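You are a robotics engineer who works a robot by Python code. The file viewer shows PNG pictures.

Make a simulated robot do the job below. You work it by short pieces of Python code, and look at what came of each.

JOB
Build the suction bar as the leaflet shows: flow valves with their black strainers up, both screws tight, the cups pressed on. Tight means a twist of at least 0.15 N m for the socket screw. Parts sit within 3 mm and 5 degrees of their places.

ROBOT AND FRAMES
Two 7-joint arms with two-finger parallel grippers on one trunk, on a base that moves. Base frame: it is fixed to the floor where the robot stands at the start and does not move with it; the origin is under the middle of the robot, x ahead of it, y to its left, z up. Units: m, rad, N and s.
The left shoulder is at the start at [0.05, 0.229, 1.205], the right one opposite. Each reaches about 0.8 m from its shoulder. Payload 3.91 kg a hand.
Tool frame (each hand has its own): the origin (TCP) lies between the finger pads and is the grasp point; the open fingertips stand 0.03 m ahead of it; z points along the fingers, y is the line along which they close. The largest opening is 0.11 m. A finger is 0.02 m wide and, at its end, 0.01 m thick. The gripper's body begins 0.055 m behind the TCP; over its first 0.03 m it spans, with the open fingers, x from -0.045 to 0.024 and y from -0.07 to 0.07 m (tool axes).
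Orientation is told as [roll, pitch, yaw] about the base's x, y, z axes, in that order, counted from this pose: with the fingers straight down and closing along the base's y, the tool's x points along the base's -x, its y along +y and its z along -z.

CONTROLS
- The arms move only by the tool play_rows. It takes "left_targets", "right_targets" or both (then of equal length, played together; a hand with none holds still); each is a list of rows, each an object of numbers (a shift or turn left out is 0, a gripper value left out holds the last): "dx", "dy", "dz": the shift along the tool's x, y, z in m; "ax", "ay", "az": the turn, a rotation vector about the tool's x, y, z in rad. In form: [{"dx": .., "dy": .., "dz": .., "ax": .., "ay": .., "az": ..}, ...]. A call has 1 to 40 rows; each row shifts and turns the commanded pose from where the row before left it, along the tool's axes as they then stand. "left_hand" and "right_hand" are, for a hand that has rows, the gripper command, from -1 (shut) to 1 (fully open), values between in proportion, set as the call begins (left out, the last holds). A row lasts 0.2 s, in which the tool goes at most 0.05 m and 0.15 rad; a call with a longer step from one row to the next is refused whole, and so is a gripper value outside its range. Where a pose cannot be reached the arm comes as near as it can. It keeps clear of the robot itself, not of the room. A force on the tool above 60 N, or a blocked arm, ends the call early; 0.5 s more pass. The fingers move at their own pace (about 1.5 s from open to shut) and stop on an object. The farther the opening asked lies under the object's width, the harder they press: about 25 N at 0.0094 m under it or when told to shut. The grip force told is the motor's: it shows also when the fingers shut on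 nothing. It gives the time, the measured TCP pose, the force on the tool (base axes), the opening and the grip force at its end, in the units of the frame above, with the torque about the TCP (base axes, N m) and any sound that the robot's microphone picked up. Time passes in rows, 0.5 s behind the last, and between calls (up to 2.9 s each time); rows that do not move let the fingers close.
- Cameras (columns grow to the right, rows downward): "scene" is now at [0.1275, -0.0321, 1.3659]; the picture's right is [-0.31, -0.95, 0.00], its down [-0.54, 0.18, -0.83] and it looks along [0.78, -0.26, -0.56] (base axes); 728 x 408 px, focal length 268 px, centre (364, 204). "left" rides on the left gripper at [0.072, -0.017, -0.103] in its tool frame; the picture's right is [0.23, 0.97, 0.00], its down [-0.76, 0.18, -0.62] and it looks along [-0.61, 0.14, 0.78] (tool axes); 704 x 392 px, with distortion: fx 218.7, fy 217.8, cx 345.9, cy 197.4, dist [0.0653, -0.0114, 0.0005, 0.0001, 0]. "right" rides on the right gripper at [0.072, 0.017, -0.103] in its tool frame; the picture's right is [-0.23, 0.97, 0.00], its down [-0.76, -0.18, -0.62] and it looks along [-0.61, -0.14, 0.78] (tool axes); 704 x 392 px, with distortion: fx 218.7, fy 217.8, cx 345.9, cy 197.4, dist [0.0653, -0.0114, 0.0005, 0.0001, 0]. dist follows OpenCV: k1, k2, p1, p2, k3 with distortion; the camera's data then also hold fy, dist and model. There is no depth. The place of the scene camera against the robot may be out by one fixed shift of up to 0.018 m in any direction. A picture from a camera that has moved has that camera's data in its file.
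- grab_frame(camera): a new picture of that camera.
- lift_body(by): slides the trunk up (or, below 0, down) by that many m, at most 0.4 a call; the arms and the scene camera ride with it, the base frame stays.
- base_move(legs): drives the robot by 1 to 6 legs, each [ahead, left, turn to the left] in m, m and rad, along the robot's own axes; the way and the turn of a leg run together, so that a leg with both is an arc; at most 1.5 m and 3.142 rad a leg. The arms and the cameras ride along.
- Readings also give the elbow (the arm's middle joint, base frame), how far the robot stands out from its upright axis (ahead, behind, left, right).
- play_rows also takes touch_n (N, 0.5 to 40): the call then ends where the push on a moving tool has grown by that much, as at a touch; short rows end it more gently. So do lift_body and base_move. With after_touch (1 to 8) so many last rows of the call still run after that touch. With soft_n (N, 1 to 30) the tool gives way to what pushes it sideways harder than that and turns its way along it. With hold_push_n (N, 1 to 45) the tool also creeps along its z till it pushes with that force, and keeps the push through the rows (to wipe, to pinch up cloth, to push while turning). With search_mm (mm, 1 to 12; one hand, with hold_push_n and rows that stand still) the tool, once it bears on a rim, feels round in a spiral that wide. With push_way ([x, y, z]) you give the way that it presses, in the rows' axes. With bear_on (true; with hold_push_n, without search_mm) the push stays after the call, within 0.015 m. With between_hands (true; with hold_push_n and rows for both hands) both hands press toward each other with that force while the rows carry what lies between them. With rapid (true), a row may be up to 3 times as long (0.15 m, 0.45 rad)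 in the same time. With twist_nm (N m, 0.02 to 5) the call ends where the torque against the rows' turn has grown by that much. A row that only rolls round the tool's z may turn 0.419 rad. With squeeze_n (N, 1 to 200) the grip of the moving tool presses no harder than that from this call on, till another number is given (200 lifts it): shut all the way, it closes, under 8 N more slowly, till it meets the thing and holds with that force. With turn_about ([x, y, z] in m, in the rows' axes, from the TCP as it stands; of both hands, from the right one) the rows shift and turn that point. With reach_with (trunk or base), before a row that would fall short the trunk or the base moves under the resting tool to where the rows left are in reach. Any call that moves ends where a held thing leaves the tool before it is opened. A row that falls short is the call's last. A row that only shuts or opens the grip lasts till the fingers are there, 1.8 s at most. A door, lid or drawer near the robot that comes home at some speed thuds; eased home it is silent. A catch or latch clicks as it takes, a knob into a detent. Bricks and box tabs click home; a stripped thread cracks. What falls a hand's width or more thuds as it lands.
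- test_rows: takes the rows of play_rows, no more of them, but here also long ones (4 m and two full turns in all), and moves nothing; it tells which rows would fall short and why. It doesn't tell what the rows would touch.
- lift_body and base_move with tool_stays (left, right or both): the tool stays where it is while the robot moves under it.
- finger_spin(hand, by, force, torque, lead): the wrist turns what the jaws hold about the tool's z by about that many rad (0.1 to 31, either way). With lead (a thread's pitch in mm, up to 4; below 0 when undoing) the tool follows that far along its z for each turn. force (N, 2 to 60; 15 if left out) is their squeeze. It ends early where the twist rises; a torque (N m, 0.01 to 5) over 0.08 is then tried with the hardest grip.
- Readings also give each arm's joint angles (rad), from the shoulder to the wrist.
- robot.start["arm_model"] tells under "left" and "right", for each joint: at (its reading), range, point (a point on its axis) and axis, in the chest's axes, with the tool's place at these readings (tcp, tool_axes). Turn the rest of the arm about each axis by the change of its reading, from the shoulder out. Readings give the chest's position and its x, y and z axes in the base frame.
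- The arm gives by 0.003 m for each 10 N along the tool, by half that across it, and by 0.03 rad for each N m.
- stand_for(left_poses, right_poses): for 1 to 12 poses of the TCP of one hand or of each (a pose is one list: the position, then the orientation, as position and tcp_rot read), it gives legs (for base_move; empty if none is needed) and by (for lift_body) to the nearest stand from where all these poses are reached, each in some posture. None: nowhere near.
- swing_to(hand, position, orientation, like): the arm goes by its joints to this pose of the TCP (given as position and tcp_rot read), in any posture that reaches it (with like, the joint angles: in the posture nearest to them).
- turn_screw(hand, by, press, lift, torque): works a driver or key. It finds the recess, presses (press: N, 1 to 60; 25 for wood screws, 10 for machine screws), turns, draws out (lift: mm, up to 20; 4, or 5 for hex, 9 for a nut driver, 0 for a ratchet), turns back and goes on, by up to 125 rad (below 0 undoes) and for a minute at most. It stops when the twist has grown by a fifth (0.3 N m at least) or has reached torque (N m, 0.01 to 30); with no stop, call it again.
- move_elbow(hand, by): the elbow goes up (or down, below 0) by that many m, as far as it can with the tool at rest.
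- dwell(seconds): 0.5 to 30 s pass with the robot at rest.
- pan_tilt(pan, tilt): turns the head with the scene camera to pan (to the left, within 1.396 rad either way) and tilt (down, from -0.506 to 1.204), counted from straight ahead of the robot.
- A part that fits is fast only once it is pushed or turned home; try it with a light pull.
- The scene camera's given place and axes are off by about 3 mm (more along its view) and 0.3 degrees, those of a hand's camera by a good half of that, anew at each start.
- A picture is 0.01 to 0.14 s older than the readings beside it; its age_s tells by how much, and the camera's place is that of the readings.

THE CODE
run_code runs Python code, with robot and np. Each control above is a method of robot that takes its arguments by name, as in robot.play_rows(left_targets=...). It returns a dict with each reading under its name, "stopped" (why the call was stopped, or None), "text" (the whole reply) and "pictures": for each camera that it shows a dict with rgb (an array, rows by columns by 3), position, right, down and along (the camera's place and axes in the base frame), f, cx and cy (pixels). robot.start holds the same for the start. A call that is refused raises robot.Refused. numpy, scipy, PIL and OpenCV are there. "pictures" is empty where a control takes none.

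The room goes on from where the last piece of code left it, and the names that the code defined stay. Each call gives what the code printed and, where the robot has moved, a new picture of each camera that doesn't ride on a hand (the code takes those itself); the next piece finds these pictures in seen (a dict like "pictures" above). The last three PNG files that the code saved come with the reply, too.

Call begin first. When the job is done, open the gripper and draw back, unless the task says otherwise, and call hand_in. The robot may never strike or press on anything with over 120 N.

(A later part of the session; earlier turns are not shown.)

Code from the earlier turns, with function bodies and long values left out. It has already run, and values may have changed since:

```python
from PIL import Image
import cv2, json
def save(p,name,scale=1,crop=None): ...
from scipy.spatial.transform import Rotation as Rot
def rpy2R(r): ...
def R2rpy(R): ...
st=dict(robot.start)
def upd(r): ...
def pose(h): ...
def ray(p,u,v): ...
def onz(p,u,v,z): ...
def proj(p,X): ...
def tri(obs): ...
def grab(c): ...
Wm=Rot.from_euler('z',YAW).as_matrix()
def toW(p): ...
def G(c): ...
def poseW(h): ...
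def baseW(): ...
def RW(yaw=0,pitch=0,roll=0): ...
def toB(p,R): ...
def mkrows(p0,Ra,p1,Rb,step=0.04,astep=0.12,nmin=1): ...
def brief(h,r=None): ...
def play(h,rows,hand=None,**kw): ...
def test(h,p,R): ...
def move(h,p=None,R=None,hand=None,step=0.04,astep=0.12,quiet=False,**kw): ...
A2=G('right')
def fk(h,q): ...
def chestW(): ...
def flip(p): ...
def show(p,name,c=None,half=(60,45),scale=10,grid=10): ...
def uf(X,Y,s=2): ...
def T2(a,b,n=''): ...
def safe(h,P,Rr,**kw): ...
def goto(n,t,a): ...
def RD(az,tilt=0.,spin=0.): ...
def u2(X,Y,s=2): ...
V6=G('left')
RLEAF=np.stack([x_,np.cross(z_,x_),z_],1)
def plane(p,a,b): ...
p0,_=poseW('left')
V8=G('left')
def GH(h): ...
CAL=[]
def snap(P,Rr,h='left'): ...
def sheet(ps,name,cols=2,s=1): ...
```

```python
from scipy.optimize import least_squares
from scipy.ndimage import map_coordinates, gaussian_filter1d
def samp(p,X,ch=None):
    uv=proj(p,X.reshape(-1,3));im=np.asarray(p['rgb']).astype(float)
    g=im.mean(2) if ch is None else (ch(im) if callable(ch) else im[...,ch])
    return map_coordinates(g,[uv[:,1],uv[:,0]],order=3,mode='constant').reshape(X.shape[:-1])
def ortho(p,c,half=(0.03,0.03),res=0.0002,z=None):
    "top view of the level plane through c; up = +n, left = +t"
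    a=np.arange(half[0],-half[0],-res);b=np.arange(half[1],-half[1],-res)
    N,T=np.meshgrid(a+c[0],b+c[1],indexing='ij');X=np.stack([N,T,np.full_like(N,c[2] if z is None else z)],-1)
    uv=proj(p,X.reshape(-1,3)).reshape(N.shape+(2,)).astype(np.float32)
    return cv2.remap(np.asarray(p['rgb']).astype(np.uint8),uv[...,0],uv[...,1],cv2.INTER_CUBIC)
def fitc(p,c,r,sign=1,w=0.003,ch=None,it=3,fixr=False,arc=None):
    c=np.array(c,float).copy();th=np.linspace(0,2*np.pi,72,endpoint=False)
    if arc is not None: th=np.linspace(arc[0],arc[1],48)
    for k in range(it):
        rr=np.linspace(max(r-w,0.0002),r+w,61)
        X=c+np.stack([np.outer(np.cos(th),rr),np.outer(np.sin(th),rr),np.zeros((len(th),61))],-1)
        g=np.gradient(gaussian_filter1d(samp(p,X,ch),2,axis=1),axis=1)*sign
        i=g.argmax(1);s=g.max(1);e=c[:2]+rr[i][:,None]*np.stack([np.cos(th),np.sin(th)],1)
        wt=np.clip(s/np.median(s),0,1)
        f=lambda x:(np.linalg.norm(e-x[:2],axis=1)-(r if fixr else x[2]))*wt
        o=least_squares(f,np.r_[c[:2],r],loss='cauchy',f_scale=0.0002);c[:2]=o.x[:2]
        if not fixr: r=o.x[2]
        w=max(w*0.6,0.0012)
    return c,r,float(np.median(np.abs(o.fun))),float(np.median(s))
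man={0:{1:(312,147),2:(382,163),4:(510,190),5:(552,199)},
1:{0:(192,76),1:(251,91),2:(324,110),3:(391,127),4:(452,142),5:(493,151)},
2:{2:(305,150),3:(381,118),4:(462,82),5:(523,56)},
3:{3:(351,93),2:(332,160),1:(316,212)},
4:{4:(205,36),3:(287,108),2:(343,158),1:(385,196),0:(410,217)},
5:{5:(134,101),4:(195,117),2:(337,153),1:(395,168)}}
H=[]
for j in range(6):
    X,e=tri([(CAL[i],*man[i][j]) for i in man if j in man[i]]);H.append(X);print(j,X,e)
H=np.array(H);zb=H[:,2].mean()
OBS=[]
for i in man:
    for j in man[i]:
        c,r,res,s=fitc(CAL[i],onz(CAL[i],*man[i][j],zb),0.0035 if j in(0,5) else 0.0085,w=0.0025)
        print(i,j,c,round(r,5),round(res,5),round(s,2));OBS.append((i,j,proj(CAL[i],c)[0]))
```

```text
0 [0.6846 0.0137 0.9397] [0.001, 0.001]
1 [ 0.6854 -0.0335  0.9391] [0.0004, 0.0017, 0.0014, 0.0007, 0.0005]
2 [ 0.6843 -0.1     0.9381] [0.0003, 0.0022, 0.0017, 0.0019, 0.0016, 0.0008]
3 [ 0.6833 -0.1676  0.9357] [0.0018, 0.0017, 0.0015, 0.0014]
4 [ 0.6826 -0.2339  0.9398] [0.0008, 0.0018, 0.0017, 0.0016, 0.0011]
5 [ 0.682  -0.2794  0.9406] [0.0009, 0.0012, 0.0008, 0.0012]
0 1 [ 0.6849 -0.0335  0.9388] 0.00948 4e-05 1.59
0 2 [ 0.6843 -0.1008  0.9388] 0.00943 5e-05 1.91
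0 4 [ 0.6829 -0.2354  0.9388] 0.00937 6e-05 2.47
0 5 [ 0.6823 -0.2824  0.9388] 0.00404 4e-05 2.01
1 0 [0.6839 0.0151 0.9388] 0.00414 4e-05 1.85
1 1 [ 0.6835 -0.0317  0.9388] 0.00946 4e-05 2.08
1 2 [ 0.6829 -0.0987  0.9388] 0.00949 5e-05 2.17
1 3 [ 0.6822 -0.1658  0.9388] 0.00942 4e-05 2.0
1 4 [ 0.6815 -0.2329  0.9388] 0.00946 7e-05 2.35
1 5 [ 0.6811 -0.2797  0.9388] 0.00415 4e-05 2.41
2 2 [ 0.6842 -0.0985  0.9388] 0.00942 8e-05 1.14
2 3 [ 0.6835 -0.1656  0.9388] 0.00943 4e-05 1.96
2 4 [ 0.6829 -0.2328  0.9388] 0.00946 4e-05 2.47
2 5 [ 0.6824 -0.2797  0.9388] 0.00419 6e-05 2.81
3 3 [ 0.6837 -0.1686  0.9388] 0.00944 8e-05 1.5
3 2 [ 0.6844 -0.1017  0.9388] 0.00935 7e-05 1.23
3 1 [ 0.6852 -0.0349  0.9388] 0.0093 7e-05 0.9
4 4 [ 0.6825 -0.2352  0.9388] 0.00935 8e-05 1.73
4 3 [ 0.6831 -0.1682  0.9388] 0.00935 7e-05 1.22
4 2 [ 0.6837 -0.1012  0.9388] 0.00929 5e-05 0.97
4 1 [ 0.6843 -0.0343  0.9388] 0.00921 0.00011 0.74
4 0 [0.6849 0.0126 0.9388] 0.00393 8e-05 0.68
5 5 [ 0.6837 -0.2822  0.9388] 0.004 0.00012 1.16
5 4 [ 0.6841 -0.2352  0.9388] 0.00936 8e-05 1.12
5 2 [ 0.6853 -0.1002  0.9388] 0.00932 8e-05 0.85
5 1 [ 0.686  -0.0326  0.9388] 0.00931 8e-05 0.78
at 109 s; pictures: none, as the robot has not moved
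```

```python
CORR={'left':np.zeros(6),'right':np.zeros(6)}
def corr(p,x=None):
    x=CORR[p['cam']] if x is None else x
    raw=p.get('raw',p)
    M=np.stack([raw['right'],raw['down'],raw['along']],1)
    U,_,Vt=np.linalg.svd(M);M=U@Vt
    q=dict(p);q['raw']={k:raw[k] for k in('position','right','down','along')}
    q['position']=np.array(raw['position'])+M@x[:3];M2=M@Rot.from_rotvec(x[3:6]).as_matrix()
    q['right'],q['down'],q['along']=M2.T;return q
def res(x):
    cs=[corr(p,x[:6]) for p in CAL];P=x[6:].reshape(-1,3)
    return np.r_[np.concatenate([proj(cs[i],P[j])[0]-uv for i,j,uv in OBS]),x[:3]/0.003*0.2,x[3:6]/0.004*0.2]
o=least_squares(res,np.r_[np.zeros(6),H.ravel()],x_scale=0.001)
print(o.x[:6]);print(o.x[6:].reshape(-1,3));print(np.std(o.fun))
for (i,j,_),e in zip(OBS,o.fun[:-6].reshape(-1,2)): print(i,j,e.round(2),end='; ')
print()
for p in CAL:
    t,Rt=p['tool'];print(Rt.T@(p['position']-t),Rt.T@p['along'],Rt.T@p['right'])
```

```text
[ 0.0038  0.0007  0.0012 -0.0001 -0.0165  0.0158]
[[ 0.6867  0.0122  0.9404]
 [ 0.6854 -0.0346  0.9411]
 [ 0.6834 -0.1006  0.941 ]
 [ 0.6813 -0.1671  0.9395]
 [ 0.6793 -0.2329  0.9404]
 [ 0.6779 -0.2784  0.9403]]
0.5350573406013163
0 1 [-0.55 -0.25]; 0 2 [-0.63 -0.12]; 0 4 [-0.27  0.04]; 0 5 [-0.23 -0.03]; 1 0 [ 0.14 -0.09]; 1 1 [0.23 0.11]; 1 2 [ 0.04 -0.04]; 1 3 [ 0.03 -0.54]; 1 4 [-0.23 -0.41]; 1 5 [-0.66 -0.54]; 2 2 [ 0.53 -0.29]; 2 3 [ 0.72 -0.22]; 2 4 [ 1.   -0.11]; 2 5 [ 0.97 -0.11]; 3 3 [-0.06  1.23]; 3 2 [0.   1.29]; 3 1 [0.16 1.08]; 4 4 [0.37 0.74]; 4 3 [-0.26 -0.38]; 4 2 [-0.3   0.41]; 4 1 [-0.15  0.44]; 4 0 [0.2  0.12]; 5 5 [ 0.39 -0.16]; 5 4 [-0.45 -0.58]; 5 2 [-1.   -0.59]; 5 1 [-1.23 -0.86]; 
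[ 0.0733 -0.0157 -0.1049] [-0.6078  0.1405  0.7816] [0.2257 0.9742 0.0005]
[ 0.0721 -0.0176 -0.1053] [-0.6077  0.1418  0.7814] [ 0.2269  0.9739 -0.0004]
[ 0.072  -0.0165 -0.103 ] [-0.6069  0.1413  0.782 ] [0.2288 0.9735 0.0017]
[ 0.0746 -0.0167 -0.1036] [-0.6058  0.1418  0.7829] [ 0.2267  0.9739 -0.0009]
[ 0.0737 -0.018  -0.1044] [-0.6076  0.141   0.7817] [0.2267 0.9739 0.0006]
[ 0.0727 -0.0167 -0.1052] [-0.6066  0.1406  0.7824] [0.2274 0.9738 0.0013]
at 109 s; pictures: none, as the robot has not moved
```

```python
for k in range(6):
    upd(robot.dwell(seconds=1.0));p=GH('left');t,Rt=p['tool']
    c,r,_,_=fitc(p,[0.685,-0.0335,zb],0.0094)
    print(st['clock'],t,p['position'],Rt.T@(p['position']-t),proj(p,c)[0],st['chest position'],st['left_joint angles'])
for k in range(4):
    r=play('left',[{}]);p=GH('left');t,Rt=p['tool']
    c,_,_,_=fitc(p,[0.685,-0.0335,zb],0.0094)
    print(st['clock'],t,p['position'],Rt.T@(p['position']-t),proj(p,c)[0],r['pictures'].keys())
```

```text
110.1 [ 0.6201 -0.1011  1.0308] [ 0.5205 -0.1216  1.1102] [ 0.0727 -0.0165 -0.1054] [395.3573 168.0297] [0.0286, -0.0603, 1.2066] [1.417, 2.279, -1.484, 2.293, -1.812, 1.436, -1.696]
111.1 [ 0.6201 -0.101   1.0308] [ 0.5205 -0.1216  1.1102] [ 0.0727 -0.0166 -0.1053] [395.3616 168.0021] [0.0286, -0.0603, 1.2066] [1.417, 2.279, -1.484, 2.293, -1.812, 1.436, -1.696]
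112.1 [ 0.6201 -0.101   1.0308] [ 0.5205 -0.1216  1.1102] [ 0.0727 -0.0166 -0.1053] [395.3019 167.9981] [0.0286, -0.0603, 1.2066] [1.417, 2.279, -1.484, 2.293, -1.812, 1.436, -1.696]
113.1 [ 0.6201 -0.101   1.0308] [ 0.5205 -0.1216  1.1102] [ 0.0727 -0.0166 -0.1053] [395.3567 168.0079] [0.0286, -0.0603, 1.2066] [1.417, 2.279, -1.484, 2.293, -1.812, 1.436, -1.696]
114.1 [ 0.6201 -0.101   1.0308] [ 0.5205 -0.1216  1.1102] [ 0.0727 -0.0166 -0.1053] [395.3241 168.0025] [0.0286, -0.0603, 1.2066] [1.417, 2.279, -1.484, 2.293, -1.812, 1.436, -1.696]
115.1 [ 0.6201 -0.101   1.0308] [ 0.5205 -0.1216  1.1102] [ 0.0727 -0.0166 -0.1053] [395.3061 167.9952] [0.0286, -0.0603, 1.2066] [1.417, 2.279, -1.484, 2.293, -1.812, 1.436, -1.696]
115.4 [ 0.6201 -0.101   1.0308] [ 0.5205 -0.1216  1.1102] [ 0.0727 -0.0166 -0.1053] [395.278  168.0064] dict_keys([])
115.7 [ 0.6201 -0.101   1.0308] [ 0.5205 -0.1216  1.1102] [ 0.0727 -0.0166 -0.1053] [395.3087 167.9969] dict_keys([])
116.0 [ 0.6201 -0.101   1.0308] [ 0.5205 -0.1216  1.1102] [ 0.0727 -0.0166 -0.1053] [395.3122 168.0211] dict_keys([])
116.3 [ 0.6201 -0.101   1.0308] [ 0.5205 -0.1216  1.1102] [ 0.0727 -0.0166 -0.1053] [395.2833 167.9994] dict_keys([])
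at 116 s; pictures: scene
```

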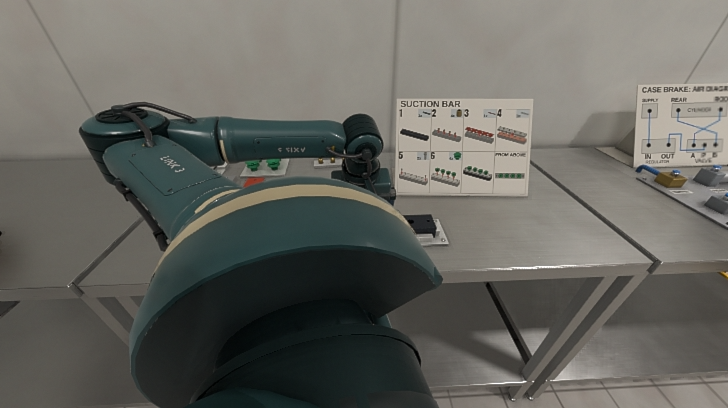

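```python
safe('left',[0.68,-0.12,1.05],RD(0,0.0))
HW=np.array([[0.6845,0.0135],[0.6843,-0.0334],[0.6838,-0.1004],[0.6831,-0.1674],[0.6825,-0.2344],[0.682,-0.2813]]);HW=np.c_[HW,np.full(6,0.939)]
def holes_px(p,js=range(6)):
    out={}
    for j in js:
        uv=proj(p,HW[j])[0]
        if not(12<uv[0]<690 and 12<uv[1]<230): continue
        r0=0.0041 if j in(0,5) else 0.0094
        c,r,e,s=fitc(p,HW[j],r0,w=0.0035,it=4)
        if e<0.00015 and abs(r-r0)<0.0005: out[j]=proj(p,c)[0]
    return out
SEQ=[]
for k in range(12):
    play('left',[{'dy':0.003 if k<6 else -0.003}]);play('left',[{}]*2)
    p=GH('left');ob=holes_px(p);SEQ.append((p,ob));t,Rt=p['tool']
    def f(x):
        q=dict(p);q['position']=p['position']+x
        return np.concatenate([proj(q,HW[j])[0]-uv for j,uv in ob.items()])
    o=least_squares(f,np.zeros(3),x_scale=0.001)
    print(len(ob),'tool',t*1000,'cam',p['position']*1000,'cam(pic)',((p['position']+o.x)*1000).round(2),'along',p['along'],st['left_tcp_rot'],np.std(o.fun).round(2))
```

```text
left p [ 0.68   -0.1195  1.049 ] rpy [ 0.001  0.009 -3.137] F [ 0.3 -0.8 -0.3] M [ 0.   -0.01  0.01] open 0.1096 grip 0.1 | stop: None
6 tool [ 680.1213 -123.1529 1049.4   ] cam [ 751.6145 -105.7114 1154.2   ] cam(pic) [ 751.51 -107.74 1154.78] along [-0.5986 -0.1424 -0.7882] [-0.001, 0.008, 2.777] 0.07
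6 tool [ 679.7959 -125.0981 1049.5   ] cam [ 751.3887 -108.4753 1154.    ] cam(pic) [ 751.62 -110.15 1154.7 ] along [-0.5999 -0.1424 -0.7874] [-0.001, 0.008, 2.777] 0.05
6 tool [ 679.9654 -127.4963 1049.6   ] cam [ 752.369  -111.3124 1153.6   ] cam(pic) [ 751.2  -113.08 1154.74] along [-0.5992 -0.1427 -0.7878] [-0.001, 0.008, 2.777] 0.13
6 tool [ 679.6725 -132.3207 1048.8   ] cam [ 750.643  -113.7945 1154.3   ] cam(pic) [ 750.85 -116.36 1154.8 ] along [-0.5986 -0.1418 -0.7884] [-0.001, 0.008, 2.777] 0.15
6 tool [ 679.355  -133.7275 1050.    ] cam [ 751.3353 -117.2774 1154.9   ] cam(pic) [ 751.41 -119.64 1154.62] along [-0.601  -0.1411 -0.7867] [-0.001, 0.008, 2.777] 0.12
6 tool [ 679.8667 -138.1364 1049.4   ] cam [ 752.3217 -120.9689 1154.    ] cam(pic) [ 751.88 -122.67 1154.68] along [-0.5998 -0.1427 -0.7873] [-0.001, 0.008, 2.777] 0.17
6 tool [ 680.3743 -133.8723 1048.7   ] cam [ 750.803 -118.124 1154.   ] cam(pic) [ 751.41 -119.24 1154.5 ] along [-0.6009 -0.1444 -0.7862] [-0.001, 0.008, 2.777] 0.1
6 tool [ 679.9963 -131.7682 1049.    ] cam [ 751.0942 -114.6925 1154.7   ] cam(pic) [ 751.22 -117.05 1154.66] along [-0.6    -0.141  -0.7875] [-0.001, 0.008, 2.777] 0.11
6 tool [ 679.8642 -128.0706 1048.3   ] cam [ 751.1411 -111.4617 1154.5   ] cam(pic) [ 751.78 -113.47 1154.46] along [-0.6012 -0.1429 -0.7862] [-0.001, 0.008, 2.777] 0.09
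6 tool [ 680.2192 -125.3643 1048.4   ] cam [ 751.4541 -107.8077 1153.8   ] cam(pic) [ 751.2  -109.97 1154.62] along [-0.5985 -0.1441 -0.7881] [-0.001, 0.008, 2.777] 0.1
6 tool [ 681.1702 -122.5367 1050.1   ] cam [ 751.1398 -106.4288 1154.3   ] cam(pic) [ 751.48 -107.52 1154.69] along [-0.5988 -0.1424 -0.7881] [-0.001, 0.008, 2.777] 0.09
6 tool [ 679.6235 -119.0599 1047.6   ] cam [ 751.3595 -102.8106 1154.5   ] cam(pic) [ 751.87 -104.4  1154.51] along [-0.6    -0.142  -0.7873] [-0.001, 0.008, 2.777] 0.1
at 134 s; pictures: scene
```

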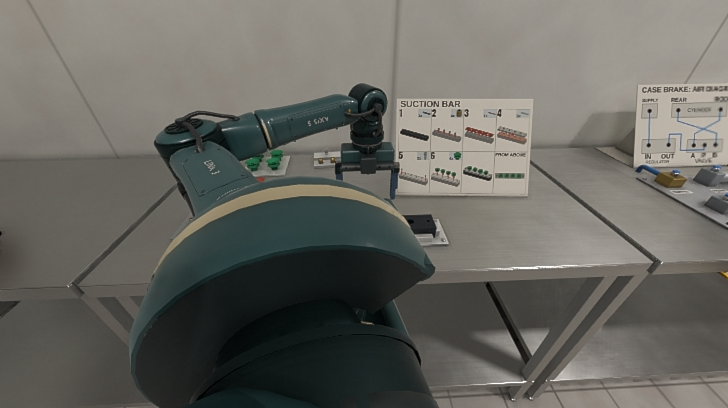

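```python
snap([0.66,-0.14,1.10],RD(0,0.1))
snap([0.68,-0.2,1.0],RD(0,0.3))
snap([0.68,-0.10,1.0],RD(0,0.5))
snap([0.68,-0.135,1.0],RD(0.3,0.15))
snap([0.68,-0.10,1.08],RD(-1.57,0.3))
snap([0.70,-0.05,1.03],RD(-1.57,0.6))
snap([0.66,-0.135,1.06],RD(-3.1,0.0))
snap([0.68,-0.135,1.06],RD(-2.3,0.1))
snap([0.68,-0.135,1.02],RD(-0.8,0.1))
snap([0.68,-0.135,1.0],RD(0,0.3))
ALL=[(p,holes_px(p)) for p in CAL]+SEQ[::3]
print([len(o) for p,o in ALL])
sheet(CAL[6:],'a',3)
```

```text
[5, 6, 4, 3, 5, 5, 6, 5, 6, 4, 3, 3, 6, 5, 5, 5, 6, 6, 6, 6]
at 157 s; pictures: scene
```

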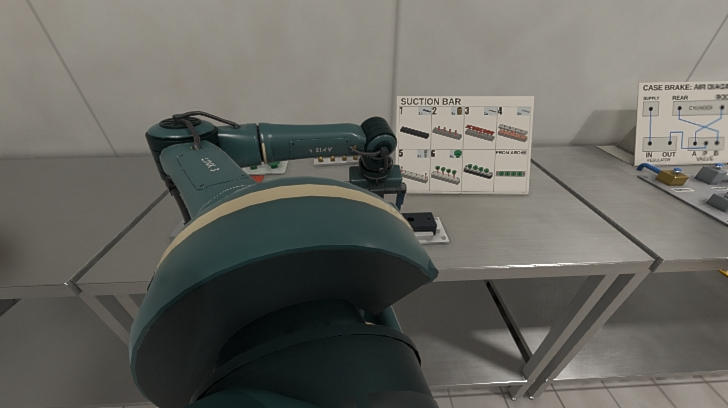

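```python
def barpts(b):
    c=np.array(b[:3]);u=np.array([np.sin(b[3]),np.cos(b[3]),0])
    return c+np.outer([b[5],1.5*b[4],0.5*b[4],-0.5*b[4],-1.5*b[4],-b[5]],u)
def camM(p):
    M=np.stack([p['right'],p['down'],p['along']],1);U,_,Vt=np.linalg.svd(M);return U@Vt
def setcam(p,pos,M):
    q=dict(p);q['position']=pos;q['right'],q['down'],q['along']=M.T;return q
Mc0=Rot.from_matrix([p['tool'][1].T@camM(p) for p,_ in ALL]).mean().as_matrix()
pc0=np.mean([p['tool'][1].T@(p['position']-p['tool'][0]) for p,_ in ALL],0)
print(pc0,np.std([p['tool'][1].T@(p['position']-p['tool'][0]) for p,_ in ALL],0),Mc0)
nv=len(ALL)
def res(x,src):
    P=barpts(x[6:12]);out=[x[:3]/0.002,x[3:6]/0.003]
    for i,(p,ob) in enumerate(ALL):
        e=x[12+6*i:18+6*i]
        if src=='cam': Mi=camM(p);Rt=Mi@Mc0.T;pos=p['position']+Rt@x[:3]
        else: t,Rt=p['tool'];Mi=Rt@Mc0;pos=t+Rt@(pc0+x[:3])
        q=setcam(p,pos+e[:3],Rot.from_rotvec(e[3:]).as_matrix()@Mi@Rot.from_rotvec(x[3:6]).as_matrix())
        js=list(ob);out.append((proj(q,P[js])-np.array([ob[j] for j in js])).ravel()/0.08)
        out+= [e[:3]/0.0007,e[3:]/0.0012]
    return np.concatenate(out)
SOL={}
for src in('cam','tool'):
    o=least_squares(res,np.r_[np.zeros(6),0.683,-0.134,0.939,0.01,0.067,0.1475,np.zeros(6*nv)],args=(src,),x_scale=0.001,loss='soft_l1',f_scale=2)
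    cov=np.linalg.inv(o.jac.T@o.jac)
    print(src,o.cost,o.x[:6]*1000,o.x[6:12]*1000,np.sqrt(np.diag(cov))[:12]*1000);E=o.x[12:].reshape(-1,6)*1000;print(E.round(1) if src=='cam' else '',E.std(0));SOL[src]=o.x
```

```text
[ 0.0728 -0.0168 -0.1042] [0.0009 0.001  0.0006] [[ 0.227  -0.7616 -0.607 ]
 [ 0.9739  0.1774  0.1416]
 [-0.0002 -0.6233  0.782 ]]
cam 52.86177355354966 [-1.7755  1.4785 -0.1395 -0.6384 -0.7399 -0.6681] [ 682.5838 -133.0077  942.5964    9.3385   65.7866  144.5726] [0.4429 0.2415 1.0384 1.0611 0.9317 1.4519 0.2148 0.2179 0.8366 1.6627
 0.2608 0.5724]
[[-0.3  0.7 -0.2  0.3  0.1  0.5]
 [ 0.6 -0.  -0.5 -0.1 -0.4 -0.1]
 [ 0.8 -1.   0.5 -0.6 -0.4 -0.1]
 [-0.3  0.8  0.1  0.6  0.2  0.7]
 [-0.3  0.2 -0.   0.4  0.2 -0. ]
 [ 0.1 -0.6 -1.4 -0.   0.4 -0.8]
 [ 0.5  0.8  0.6  0.8 -0.3  0.3]
 [ 0.3 -0.2 -0.1 -0.2 -0.2  0.8]
 [-0.1 -0.6  0.1 -1.1  0.1 -0.2]
 [-0.7  0.3  0.2  0.4  0.3 -0.8]
 [-0.2  0.8  0.3  0.7  0.1 -0.2]
 [-1.5 -0.1 -0.   0.1  0.7  0.3]
 [ 0.5 -0.6  0.1  1.4 -0.3  0.3]
 [ 0.1 -0.   0.6  0.  -0.1  0.3]
 [ 0.1  0.6  0.  -0.1 -0.1  1. ]
 [-0.1  0.4 -0.4 -0.   0.   0.1]
 [-0.2 -0.4 -0.  -0.2  0.1 -0.8]
 [ 0.1 -0.7 -0.1  0.1 -0.1  0.5]
 [ 0.5  0.4 -0.1  0.9 -0.3 -1.7]
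 [-0.3 -0.8  0.3  0.8  0.2 -1.4]] [0.5049 0.5767 0.4217 0.5496 0.2779 0.6988]
tool 55.01048082729402 [-1.6781  1.1781 -0.2652 -0.7524 -0.3167 -1.0702] [ 682.9471 -132.6449  942.8063    8.7121   65.7743  144.5593] [0.4457 0.2433 1.0482 1.0871 0.9262 1.4577 0.2107 0.2207 0.8449 1.669
 0.2608 0.5726]
 [0.3981 0.586  0.4288 0.5335 0.2266 0.9527]
at 157 s; pictures: none, as the robot has not moved
```

```python
def res2(x,src):
    x=x.copy();x[10]=0.066;x[11]=0.145;return res(x,src)
xs=[]
for src in('cam','tool'):
    o=least_squares(res2,SOL[src],args=(src,),x_scale=0.001,loss='soft_l1',f_scale=2);xs.append(o.x[:12]);print(o.cost,o.x[:10]*1000)
xm=np.mean(xs,0);xm[10:12]=0.066,0.145
BAR=barpts(xm[6:12]);HW=BAR.copy();BARC=xm[6:9].copy();BARA=-xm[9];print(BAR)
MOUNT={'left':dict(pc0=pc0,Mc0=Mc0,dp=xm[:3].copy(),Mc=Mc0@Rot.from_rotvec(xm[3:6]).as_matrix())}
def fixp(p):
    m=MOUNT[p['cam']];raw=p.get('raw',p);t,Rt=p['tool']
    R2=camM(raw)@m['Mc0'].T;Ra=Rot.from_matrix([Rt,R2]).mean().as_matrix()
    t2=raw['position']-Ra@m['pc0'];ta=0.4*t+0.6*t2
    q=setcam(p,ta+Ra@(m['pc0']+m['dp']),Ra@m['Mc']);q['raw']={k:raw[k] for k in('position','right','down','along')};q['T']=(ta,Ra);return q
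def GF(h='left'): return fixp(GH(h))
def draw(p,pts,name=None,c=None,half=(60,45),scale=10,col=(0,255,255),lines=()):
    cr,x0,y0=show(p,name or 'a',c,half,scale)
    f=lambda uv:(int(round((uv[0]-x0+.5)*scale-.5)),int(round((uv[1]-y0+.5)*scale-.5)))
    if len(pts):
        for uv in proj(p,np.array(pts)): cv2.circle(cr,f(uv),2,col,-1)
    for ln in lines:
        uv=proj(p,np.array(ln))
        for a,b in zip(uv[:-1],uv[1:]): cv2.line(cr,f(a),f(b),col,1)
    Image.fromarray(cr).save((name or 'a')+'.png')
def circ(c,r,n=24,ax=None):
    th=np.linspace(0,2*np.pi,n+1);P=np.stack([np.cos(th),np.sin(th),0*th],1)*r
    if ax is not None:
        ax=np.array(ax)/np.linalg.norm(ax);v=np.cross([0,0,1],ax);s=np.linalg.norm(v)
        if s>1e-9: P=Rot.from_rotvec(v/s*np.arctan2(s,ax[2])).apply(P)
    return np.array(c)+P
def T2W(p,X): t,Rt=p['T'];return t+np.atleast_2d(X)@Rt.T
q=dict(V6);q['cam']='left';q['tool']=(V6['position']-camM(V6)@Mc0.T@pc0,camM(V6)@Mc0.T);q=fixp(q)
draw(q,[],'a',(348,180),(50,50),9,lines=[T2W(q,[[0.01,0,-0.02],[0.01,0,0.03]]),T2W(q,[[0.01,-0.01,0.0],[0.01,-0.01,0.03],[0.01,0.01,0.03],[0.01,0.01,0]])])
play('left',[{}]*6,hand=-0.4);q=GF();w=st['left_opening']/2
draw(q,[],'b',(348,180),(70,50),9,lines=[T2W(q,[[0.01,s*w,0.0],[0.01,s*w,0.03],[-0.01,s*w,0.03],[-0.01,s*w,0]]) for s in(1,-1)]);print(w)
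```

```text
54.48884087868052 [  -1.4739    1.4428   -0.6229   -0.9112   -0.8281   -0.5418  682.6016
 -133.0469  942.4826    9.5141]
57.69883505189277 [  -1.3409    1.1284   -0.7677   -1.1352   -0.4235   -0.9319  682.9672
 -132.6884  942.6841    8.9202]
[[ 0.6841  0.0121  0.9426]
 [ 0.6837 -0.0339  0.9426]
 [ 0.6831 -0.0999  0.9426]
 [ 0.6825 -0.1659  0.9426]
 [ 0.6819 -0.2319  0.9426]
 [ 0.6814 -0.2779  0.9426]]
a origin 298 130 scale 9
b origin 278 130 scale 9
0.0164
at 161 s; pictures: scene, a.png, b.png
```

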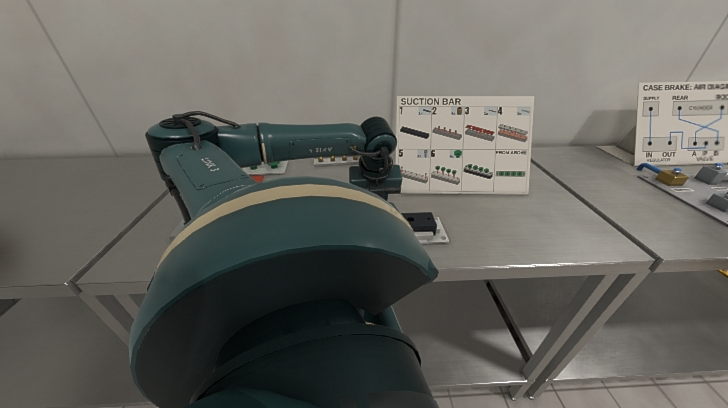

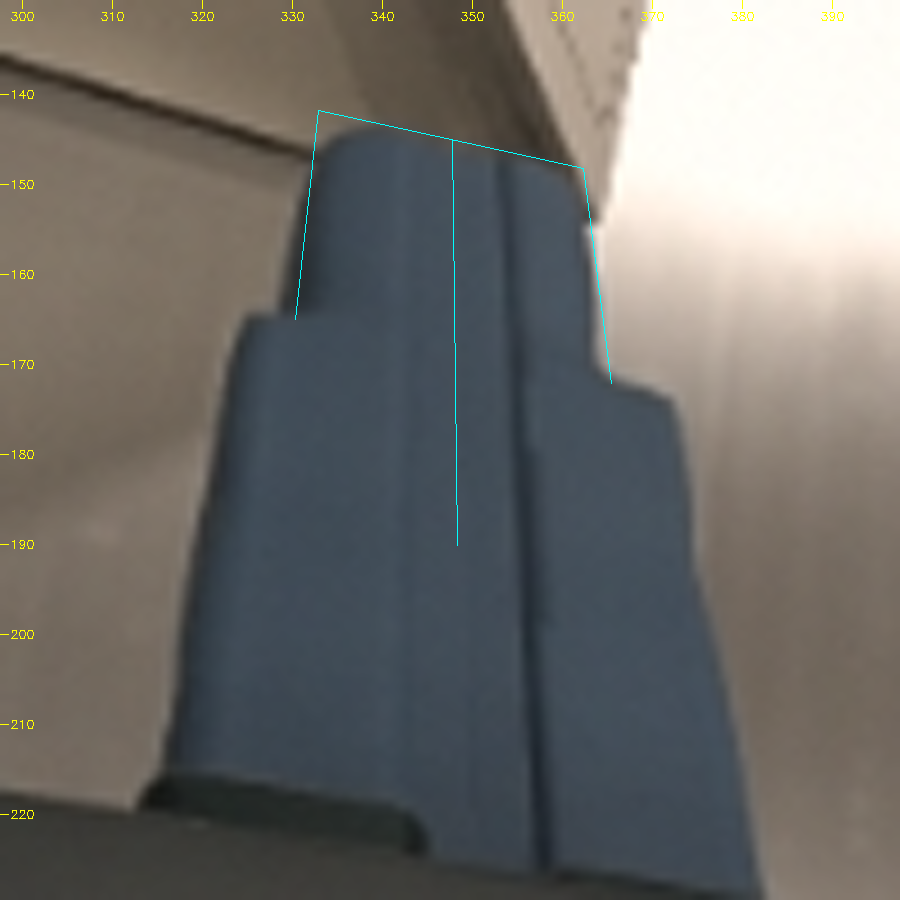

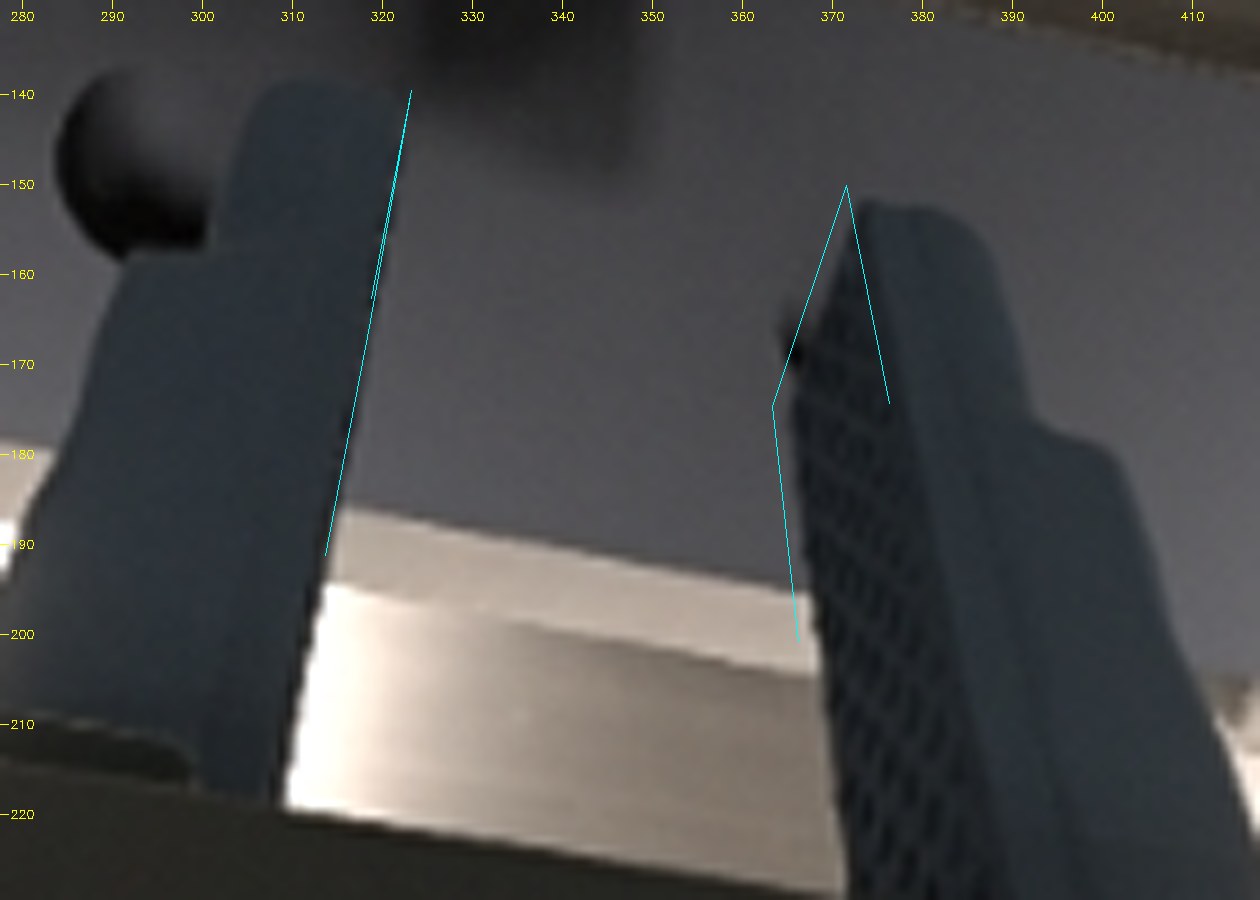

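```python
safe('left',[0.72,-0.02,1.05],RD(0,0.35))
goto(0.22,-0.02,-1.35)
goto(0.245,-0.02,-1.35)
r=upd(robot.lift_body(by=-0.05,tool_stays='left'));brief('left');print(st['chest position'])
safe('left',[1.08,-0.03,1.0],RD(0,0.55))
TV=[GF()];save(TV[0],'a',2);print(st['left_joint angles'],Wm.T@st['left_elbow'])
```

```text
left p [ 0.7215 -0.0214  1.0483] rpy [-0.004  0.349  3.133] F [-0.3  0.5 -0.3] M [0.02 0.02 0.05] open 0.0328 grip 0.0 | stop: None
base [ 0.2193 -0.0215 -1.358 ] None 164.8
base [ 0.2465 -0.0232 -1.356 ] None 166.0
left p [0.919  0.0043 1.0498] rpy [-0.004  0.349  3.133] F [-0.4  0.2  0. ] M [-0.01  0.02  0.01] open 0.0328 grip 0.0 | stop: None
[0.2224, -0.1082, 1.1536]
left p [ 1.0808 -0.031   0.9986] rpy [-0.004  0.544  3.141] F [-0.2  0.2 -0.4] M [ 0.02 -0.   -0.01] open 0.0328 grip 0.0 | stop: None
[1.513, 1.995, -1.517, 1.347, -1.923, 1.175, 0.784] [0.7419 0.1481 1.16  ]
at 169 s; pictures: scene, a.png
```

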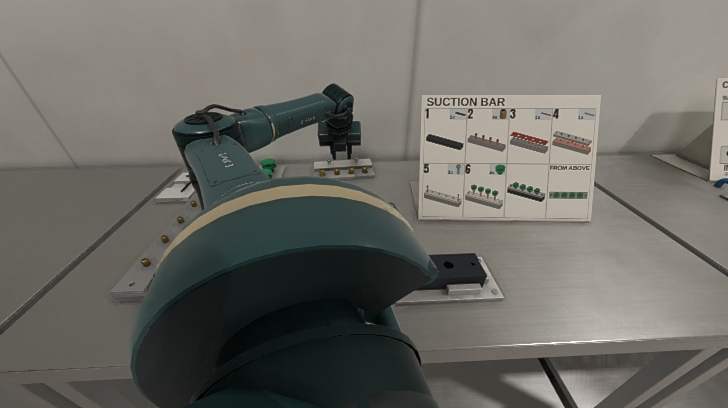

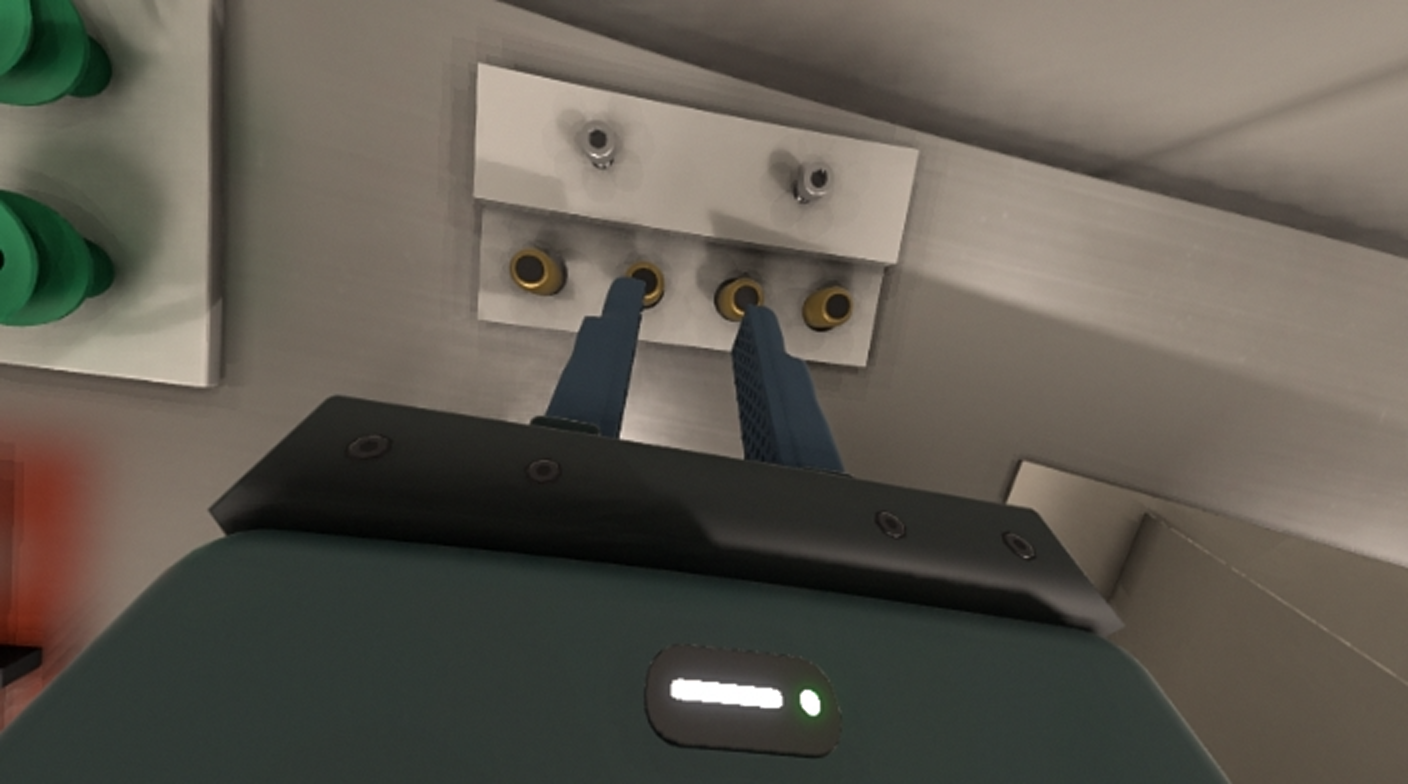

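```python
for P,Rr in(([1.04,-0.03,0.97],RD(0,0.8)),([1.07,0.04,0.985],RD(-0.3,0.6)),([1.05,-0.09,0.985],RD(0.2,0.6)),([1.0,-0.03,0.96],RD(0,1.0))):
    safe('left',P,Rr,quiet=True);TV.append(GF())
sheet(TV[1:],'a')
show(TV[4],'b',[1.12,-0.03,0.93],(110,55),6)
```

```text
b origin 244 12 scale 6
at 174 s; pictures: scene, a.png, b.png
```

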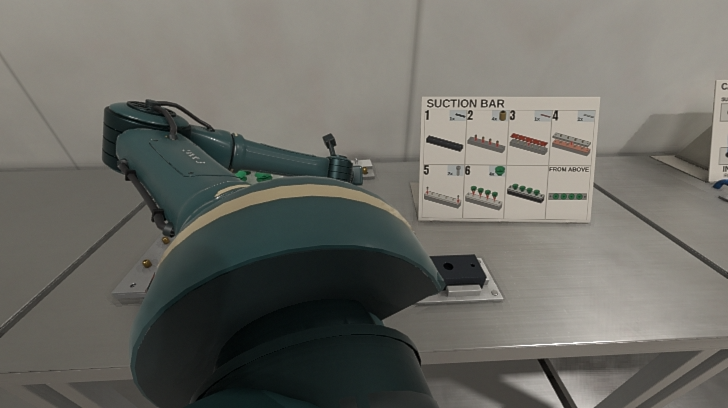

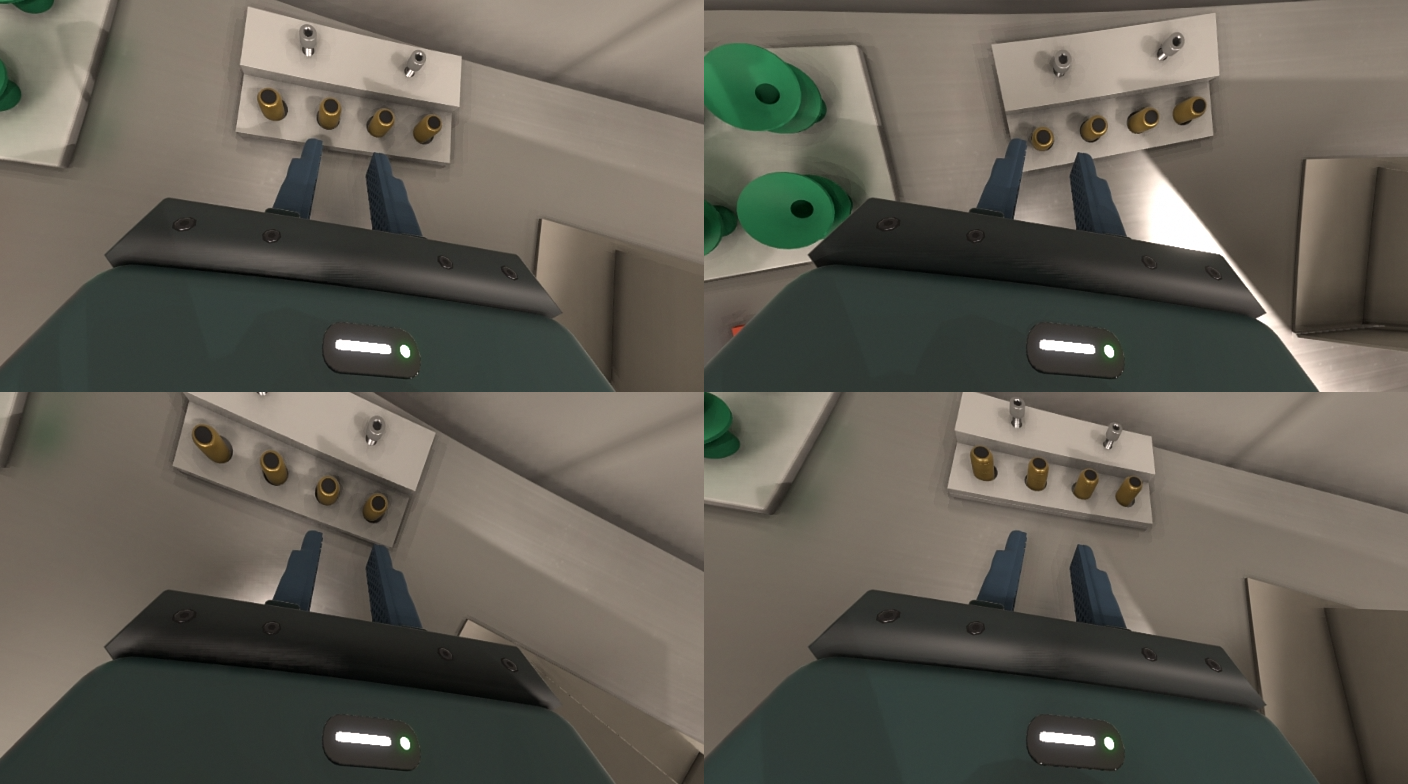

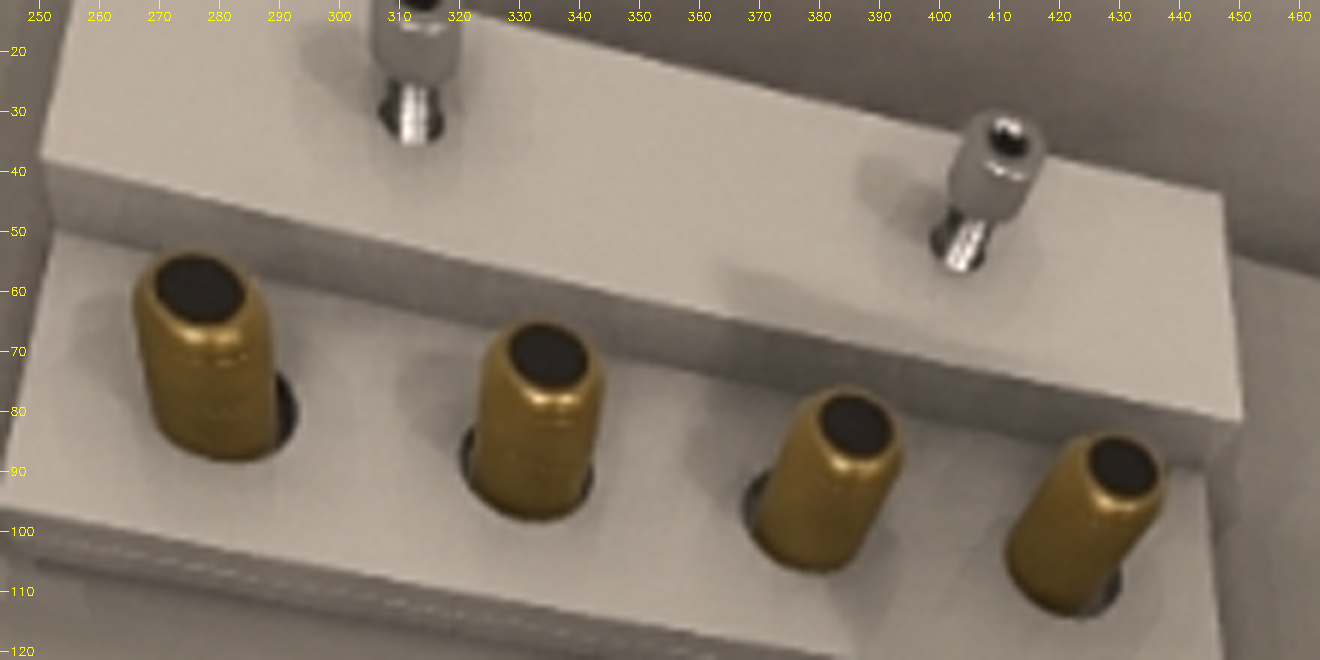

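```python
safe('left',[1.04,-0.03,1.0],RD(0,0.5))
brass=lambda im:im[...,0]-0.5*im[...,2]
man={0:{0:(264.5,135),3:(418.5,151),4:(298.5,69),5:(409,89)},
1:{0:(268,97),1:(331,106),2:(385,117),3:(433,123),4:(307,31),5:(418,56)},
2:{0:(339,135),1:(395,124),2:(447,115),3:(495,104),4:(359,58),5:(474,40)},
3:{0:(203,43),1:(270,68),2:(329,93),3:(379,109),5:(377,31)},
4:{0:(276.5,59.5),1:(335,71),2:(386,83),3:(430.5,89),5:(411.5,34.5)}}
TP=[]
for j in range(6):
    X,e=tri([(TV[i],*man[i][j]) for i in man if j in man[i]])
    if j<4:
        ob=[]
        for i in man:
            if j in man[i]:
                c,r,e_,s=fitc(TV[i],onz(TV[i],*man[i][j],X[2]),0.0057,ch=brass,w=0.002);ob.append((TV[i],*proj(TV[i],c)[0]))
        X,e=tri(ob)
    print(j,X,e,r);TP.append(X)
for a,b,c_ in(((239,32),(247,6.5),(288,43.5)),((458.5,74.5),(461,55),(511,13))):
    print('block top',tri([(TV[0],*a),(TV[1],*b),(TV[2],*c_)]))
print('tray top',tri([(TV[0],239,160),(TV[1],236,131),(TV[4],244,96)]))
ln=[]
for j in range(4): ln+=[circ(TP[j]-[0,0,0.002],0.008),circ(np.r_[TP[j][:2],0.909],0.008)]
for j in(4,5): ln+=[circ(TP[j],0.005),circ(TP[j]-[0,0,0.010],0.005)]
draw(TV[4],[],'b',[1.12,-0.03,0.93],(110,60),6,lines=ln)
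draw(TV[1],[],'a',[1.14,-0.03,0.93],(110,65),6,lines=ln)
```

```text
left p [ 1.0408 -0.0288  1.0017] rpy [-0.004  0.496 -3.141] F [-0.2  0.2  1. ] M [0.01 0.01 0.01] open 0.0328 grip 0.2 | stop: None
0 [1.1053 0.0339 0.9293] [0.0003, 0.0002, 0.0013, 0.0006, 0.0009] 0.005765537552385144
1 [ 1.1106 -0.0132  0.9292] [0.0003, 0.0013, 0.0005, 0.0008] 0.0056994926362762145
2 [ 1.1127 -0.059   0.9294] [0.0005, 0.0012, 0.0006, 0.0006] 0.005770673853084042
3 [ 1.1176 -0.1013  0.9297] [0.0003, 0.0006, 0.0011, 0.0007, 0.0005] 0.005737070335288092
4 [1.1584 0.0139 0.9379] [0.0003, 0.0005, 0.0005] 0.005737070335288092
5 [ 1.1648 -0.0762  0.939 ] [0.0003, 0.0001, 0.0005, 0.001, 0.0004] 0.005737070335288092
block top (array([1.1792, 0.0653, 0.9207]), [0.0003, 0.0001, 0.0002])
block top (array([ 1.1927, -0.1233,  0.9219]), [0.0005, 0.0009, 0.0011])
tray top (array([1.0793, 0.0565, 0.9111]), [0.0004, 0.0003, 0.0007])
b origin 244 7 scale 6
a origin 246 11 scale 6
at 175 s; pictures: scene, b.png, a.png
```

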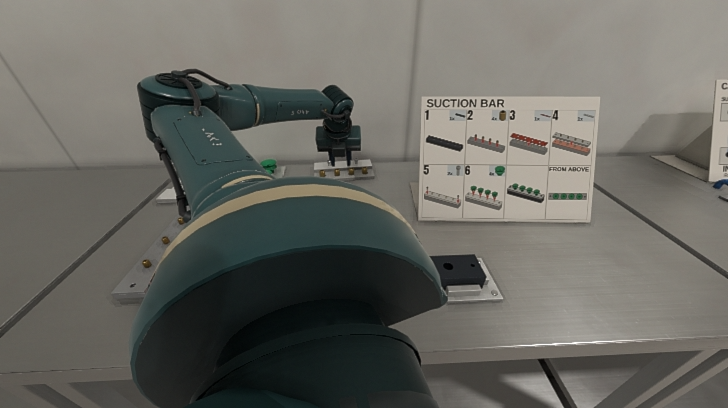

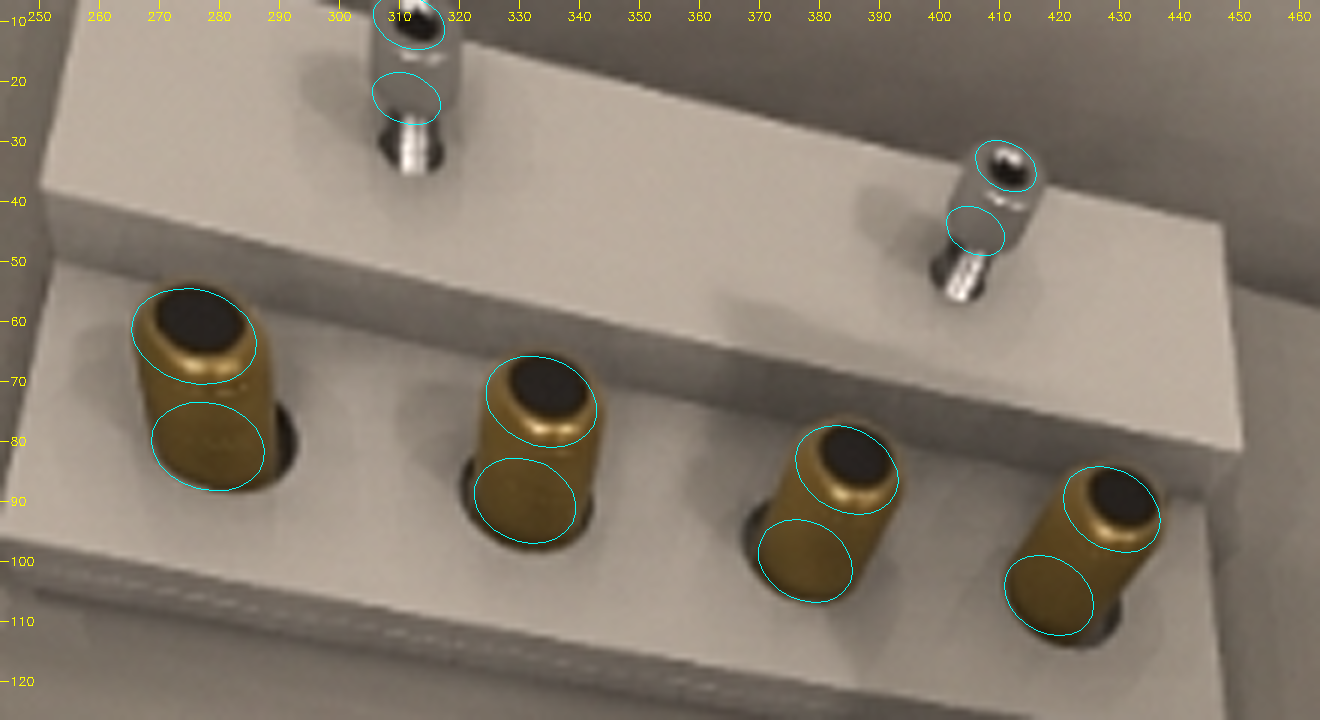

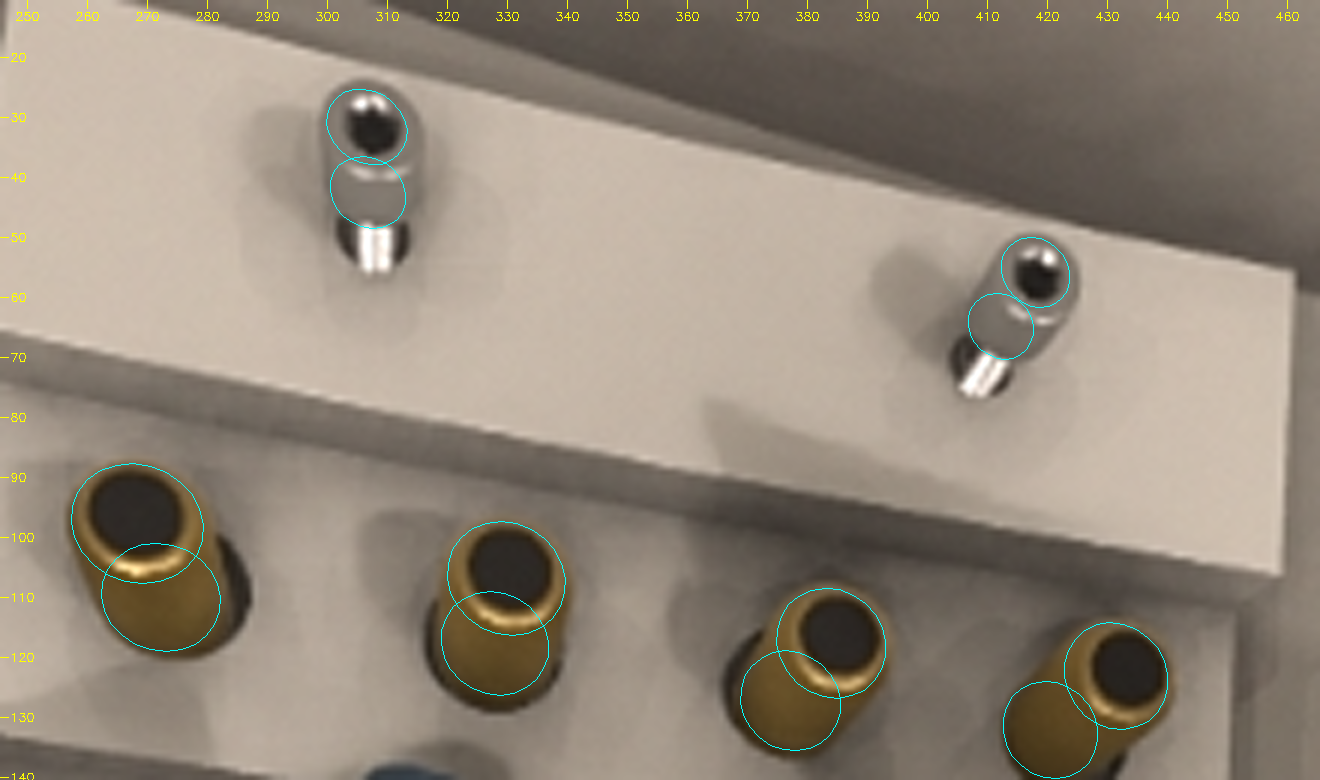

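```python
def rel(h,d,step=0.02,hand=None,settle=0,**kw):
    d=np.array(d,float);_,Ra=poseW(h);n=max(1,int(np.ceil(np.linalg.norm(d)/step)));v=Ra.T@d/n
    rows=[dict(dx=float(v[0]),dy=float(v[1]),dz=float(v[2]))]*n+[{}]*settle
    for i in range(0,len(rows),40):
        r=play(h,rows[i:i+40],hand,**kw)
        if r['stopped']: break
    return r
def op(w): return w/0.11*2-1
ZV=0.9295
def see_valve(j):
    p=GF();c,r,e,s=fitc(p,np.r_[TP[j][:2],ZV],0.0057,ch=brass,w=0.003,it=4);return p,c,r,e
RV=RD(0,0.35);GV=np.array([0,0,0.024])
def to_valve(j):
    tgt=np.r_[TP[j][:2],ZV-0.006]
    safe('left',tgt-RV@GV+[-0.01,0,0.05],RV,hand=op(0.033),quiet=True)
    safe('left',tgt-RV@GV+[0,0,0.022],RV,quiet=True)
    p,c,r,e=see_valve(j);print('seen',c,round(r,5),round(e,5));assert abs(r-0.0057)<0.0005
    d=c-[0,0,0.006]-T2W(p,GV)[0];rel('left',[d[0],d[1],0]);r_=rel('left',[0,0,d[2]],step=0.005,touch_n=4);brief('left')
    p,c,r,e=see_valve(j);d=c-[0,0,0.006]-T2W(p,GV)[0];print('off',d*1000,round(r,5))
    return p,c,d
p,c,d=to_valve(0);draw(p,[],'a',c,lines=[circ(c,0.0057)]);print(st['left_joint angles'])
```

```text
seen [1.1041 0.0339 0.9295] 0.0058 4e-05
left p [1.0972 0.0341 0.9454] rpy [-0.005  0.358 -3.141] F [1.1 0.3 0.7] M [-0.02  0.02  0.  ] open 0.0328 grip 0.1 | stop: None
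off [-1.1612  0.0947 -0.855 ] 0.00577
a origin 284 120 scale 10
[1.241, 1.939, -1.599, 1.014, -1.454, 1.026, 0.463]
at 179 s; pictures: scene, a.png
```

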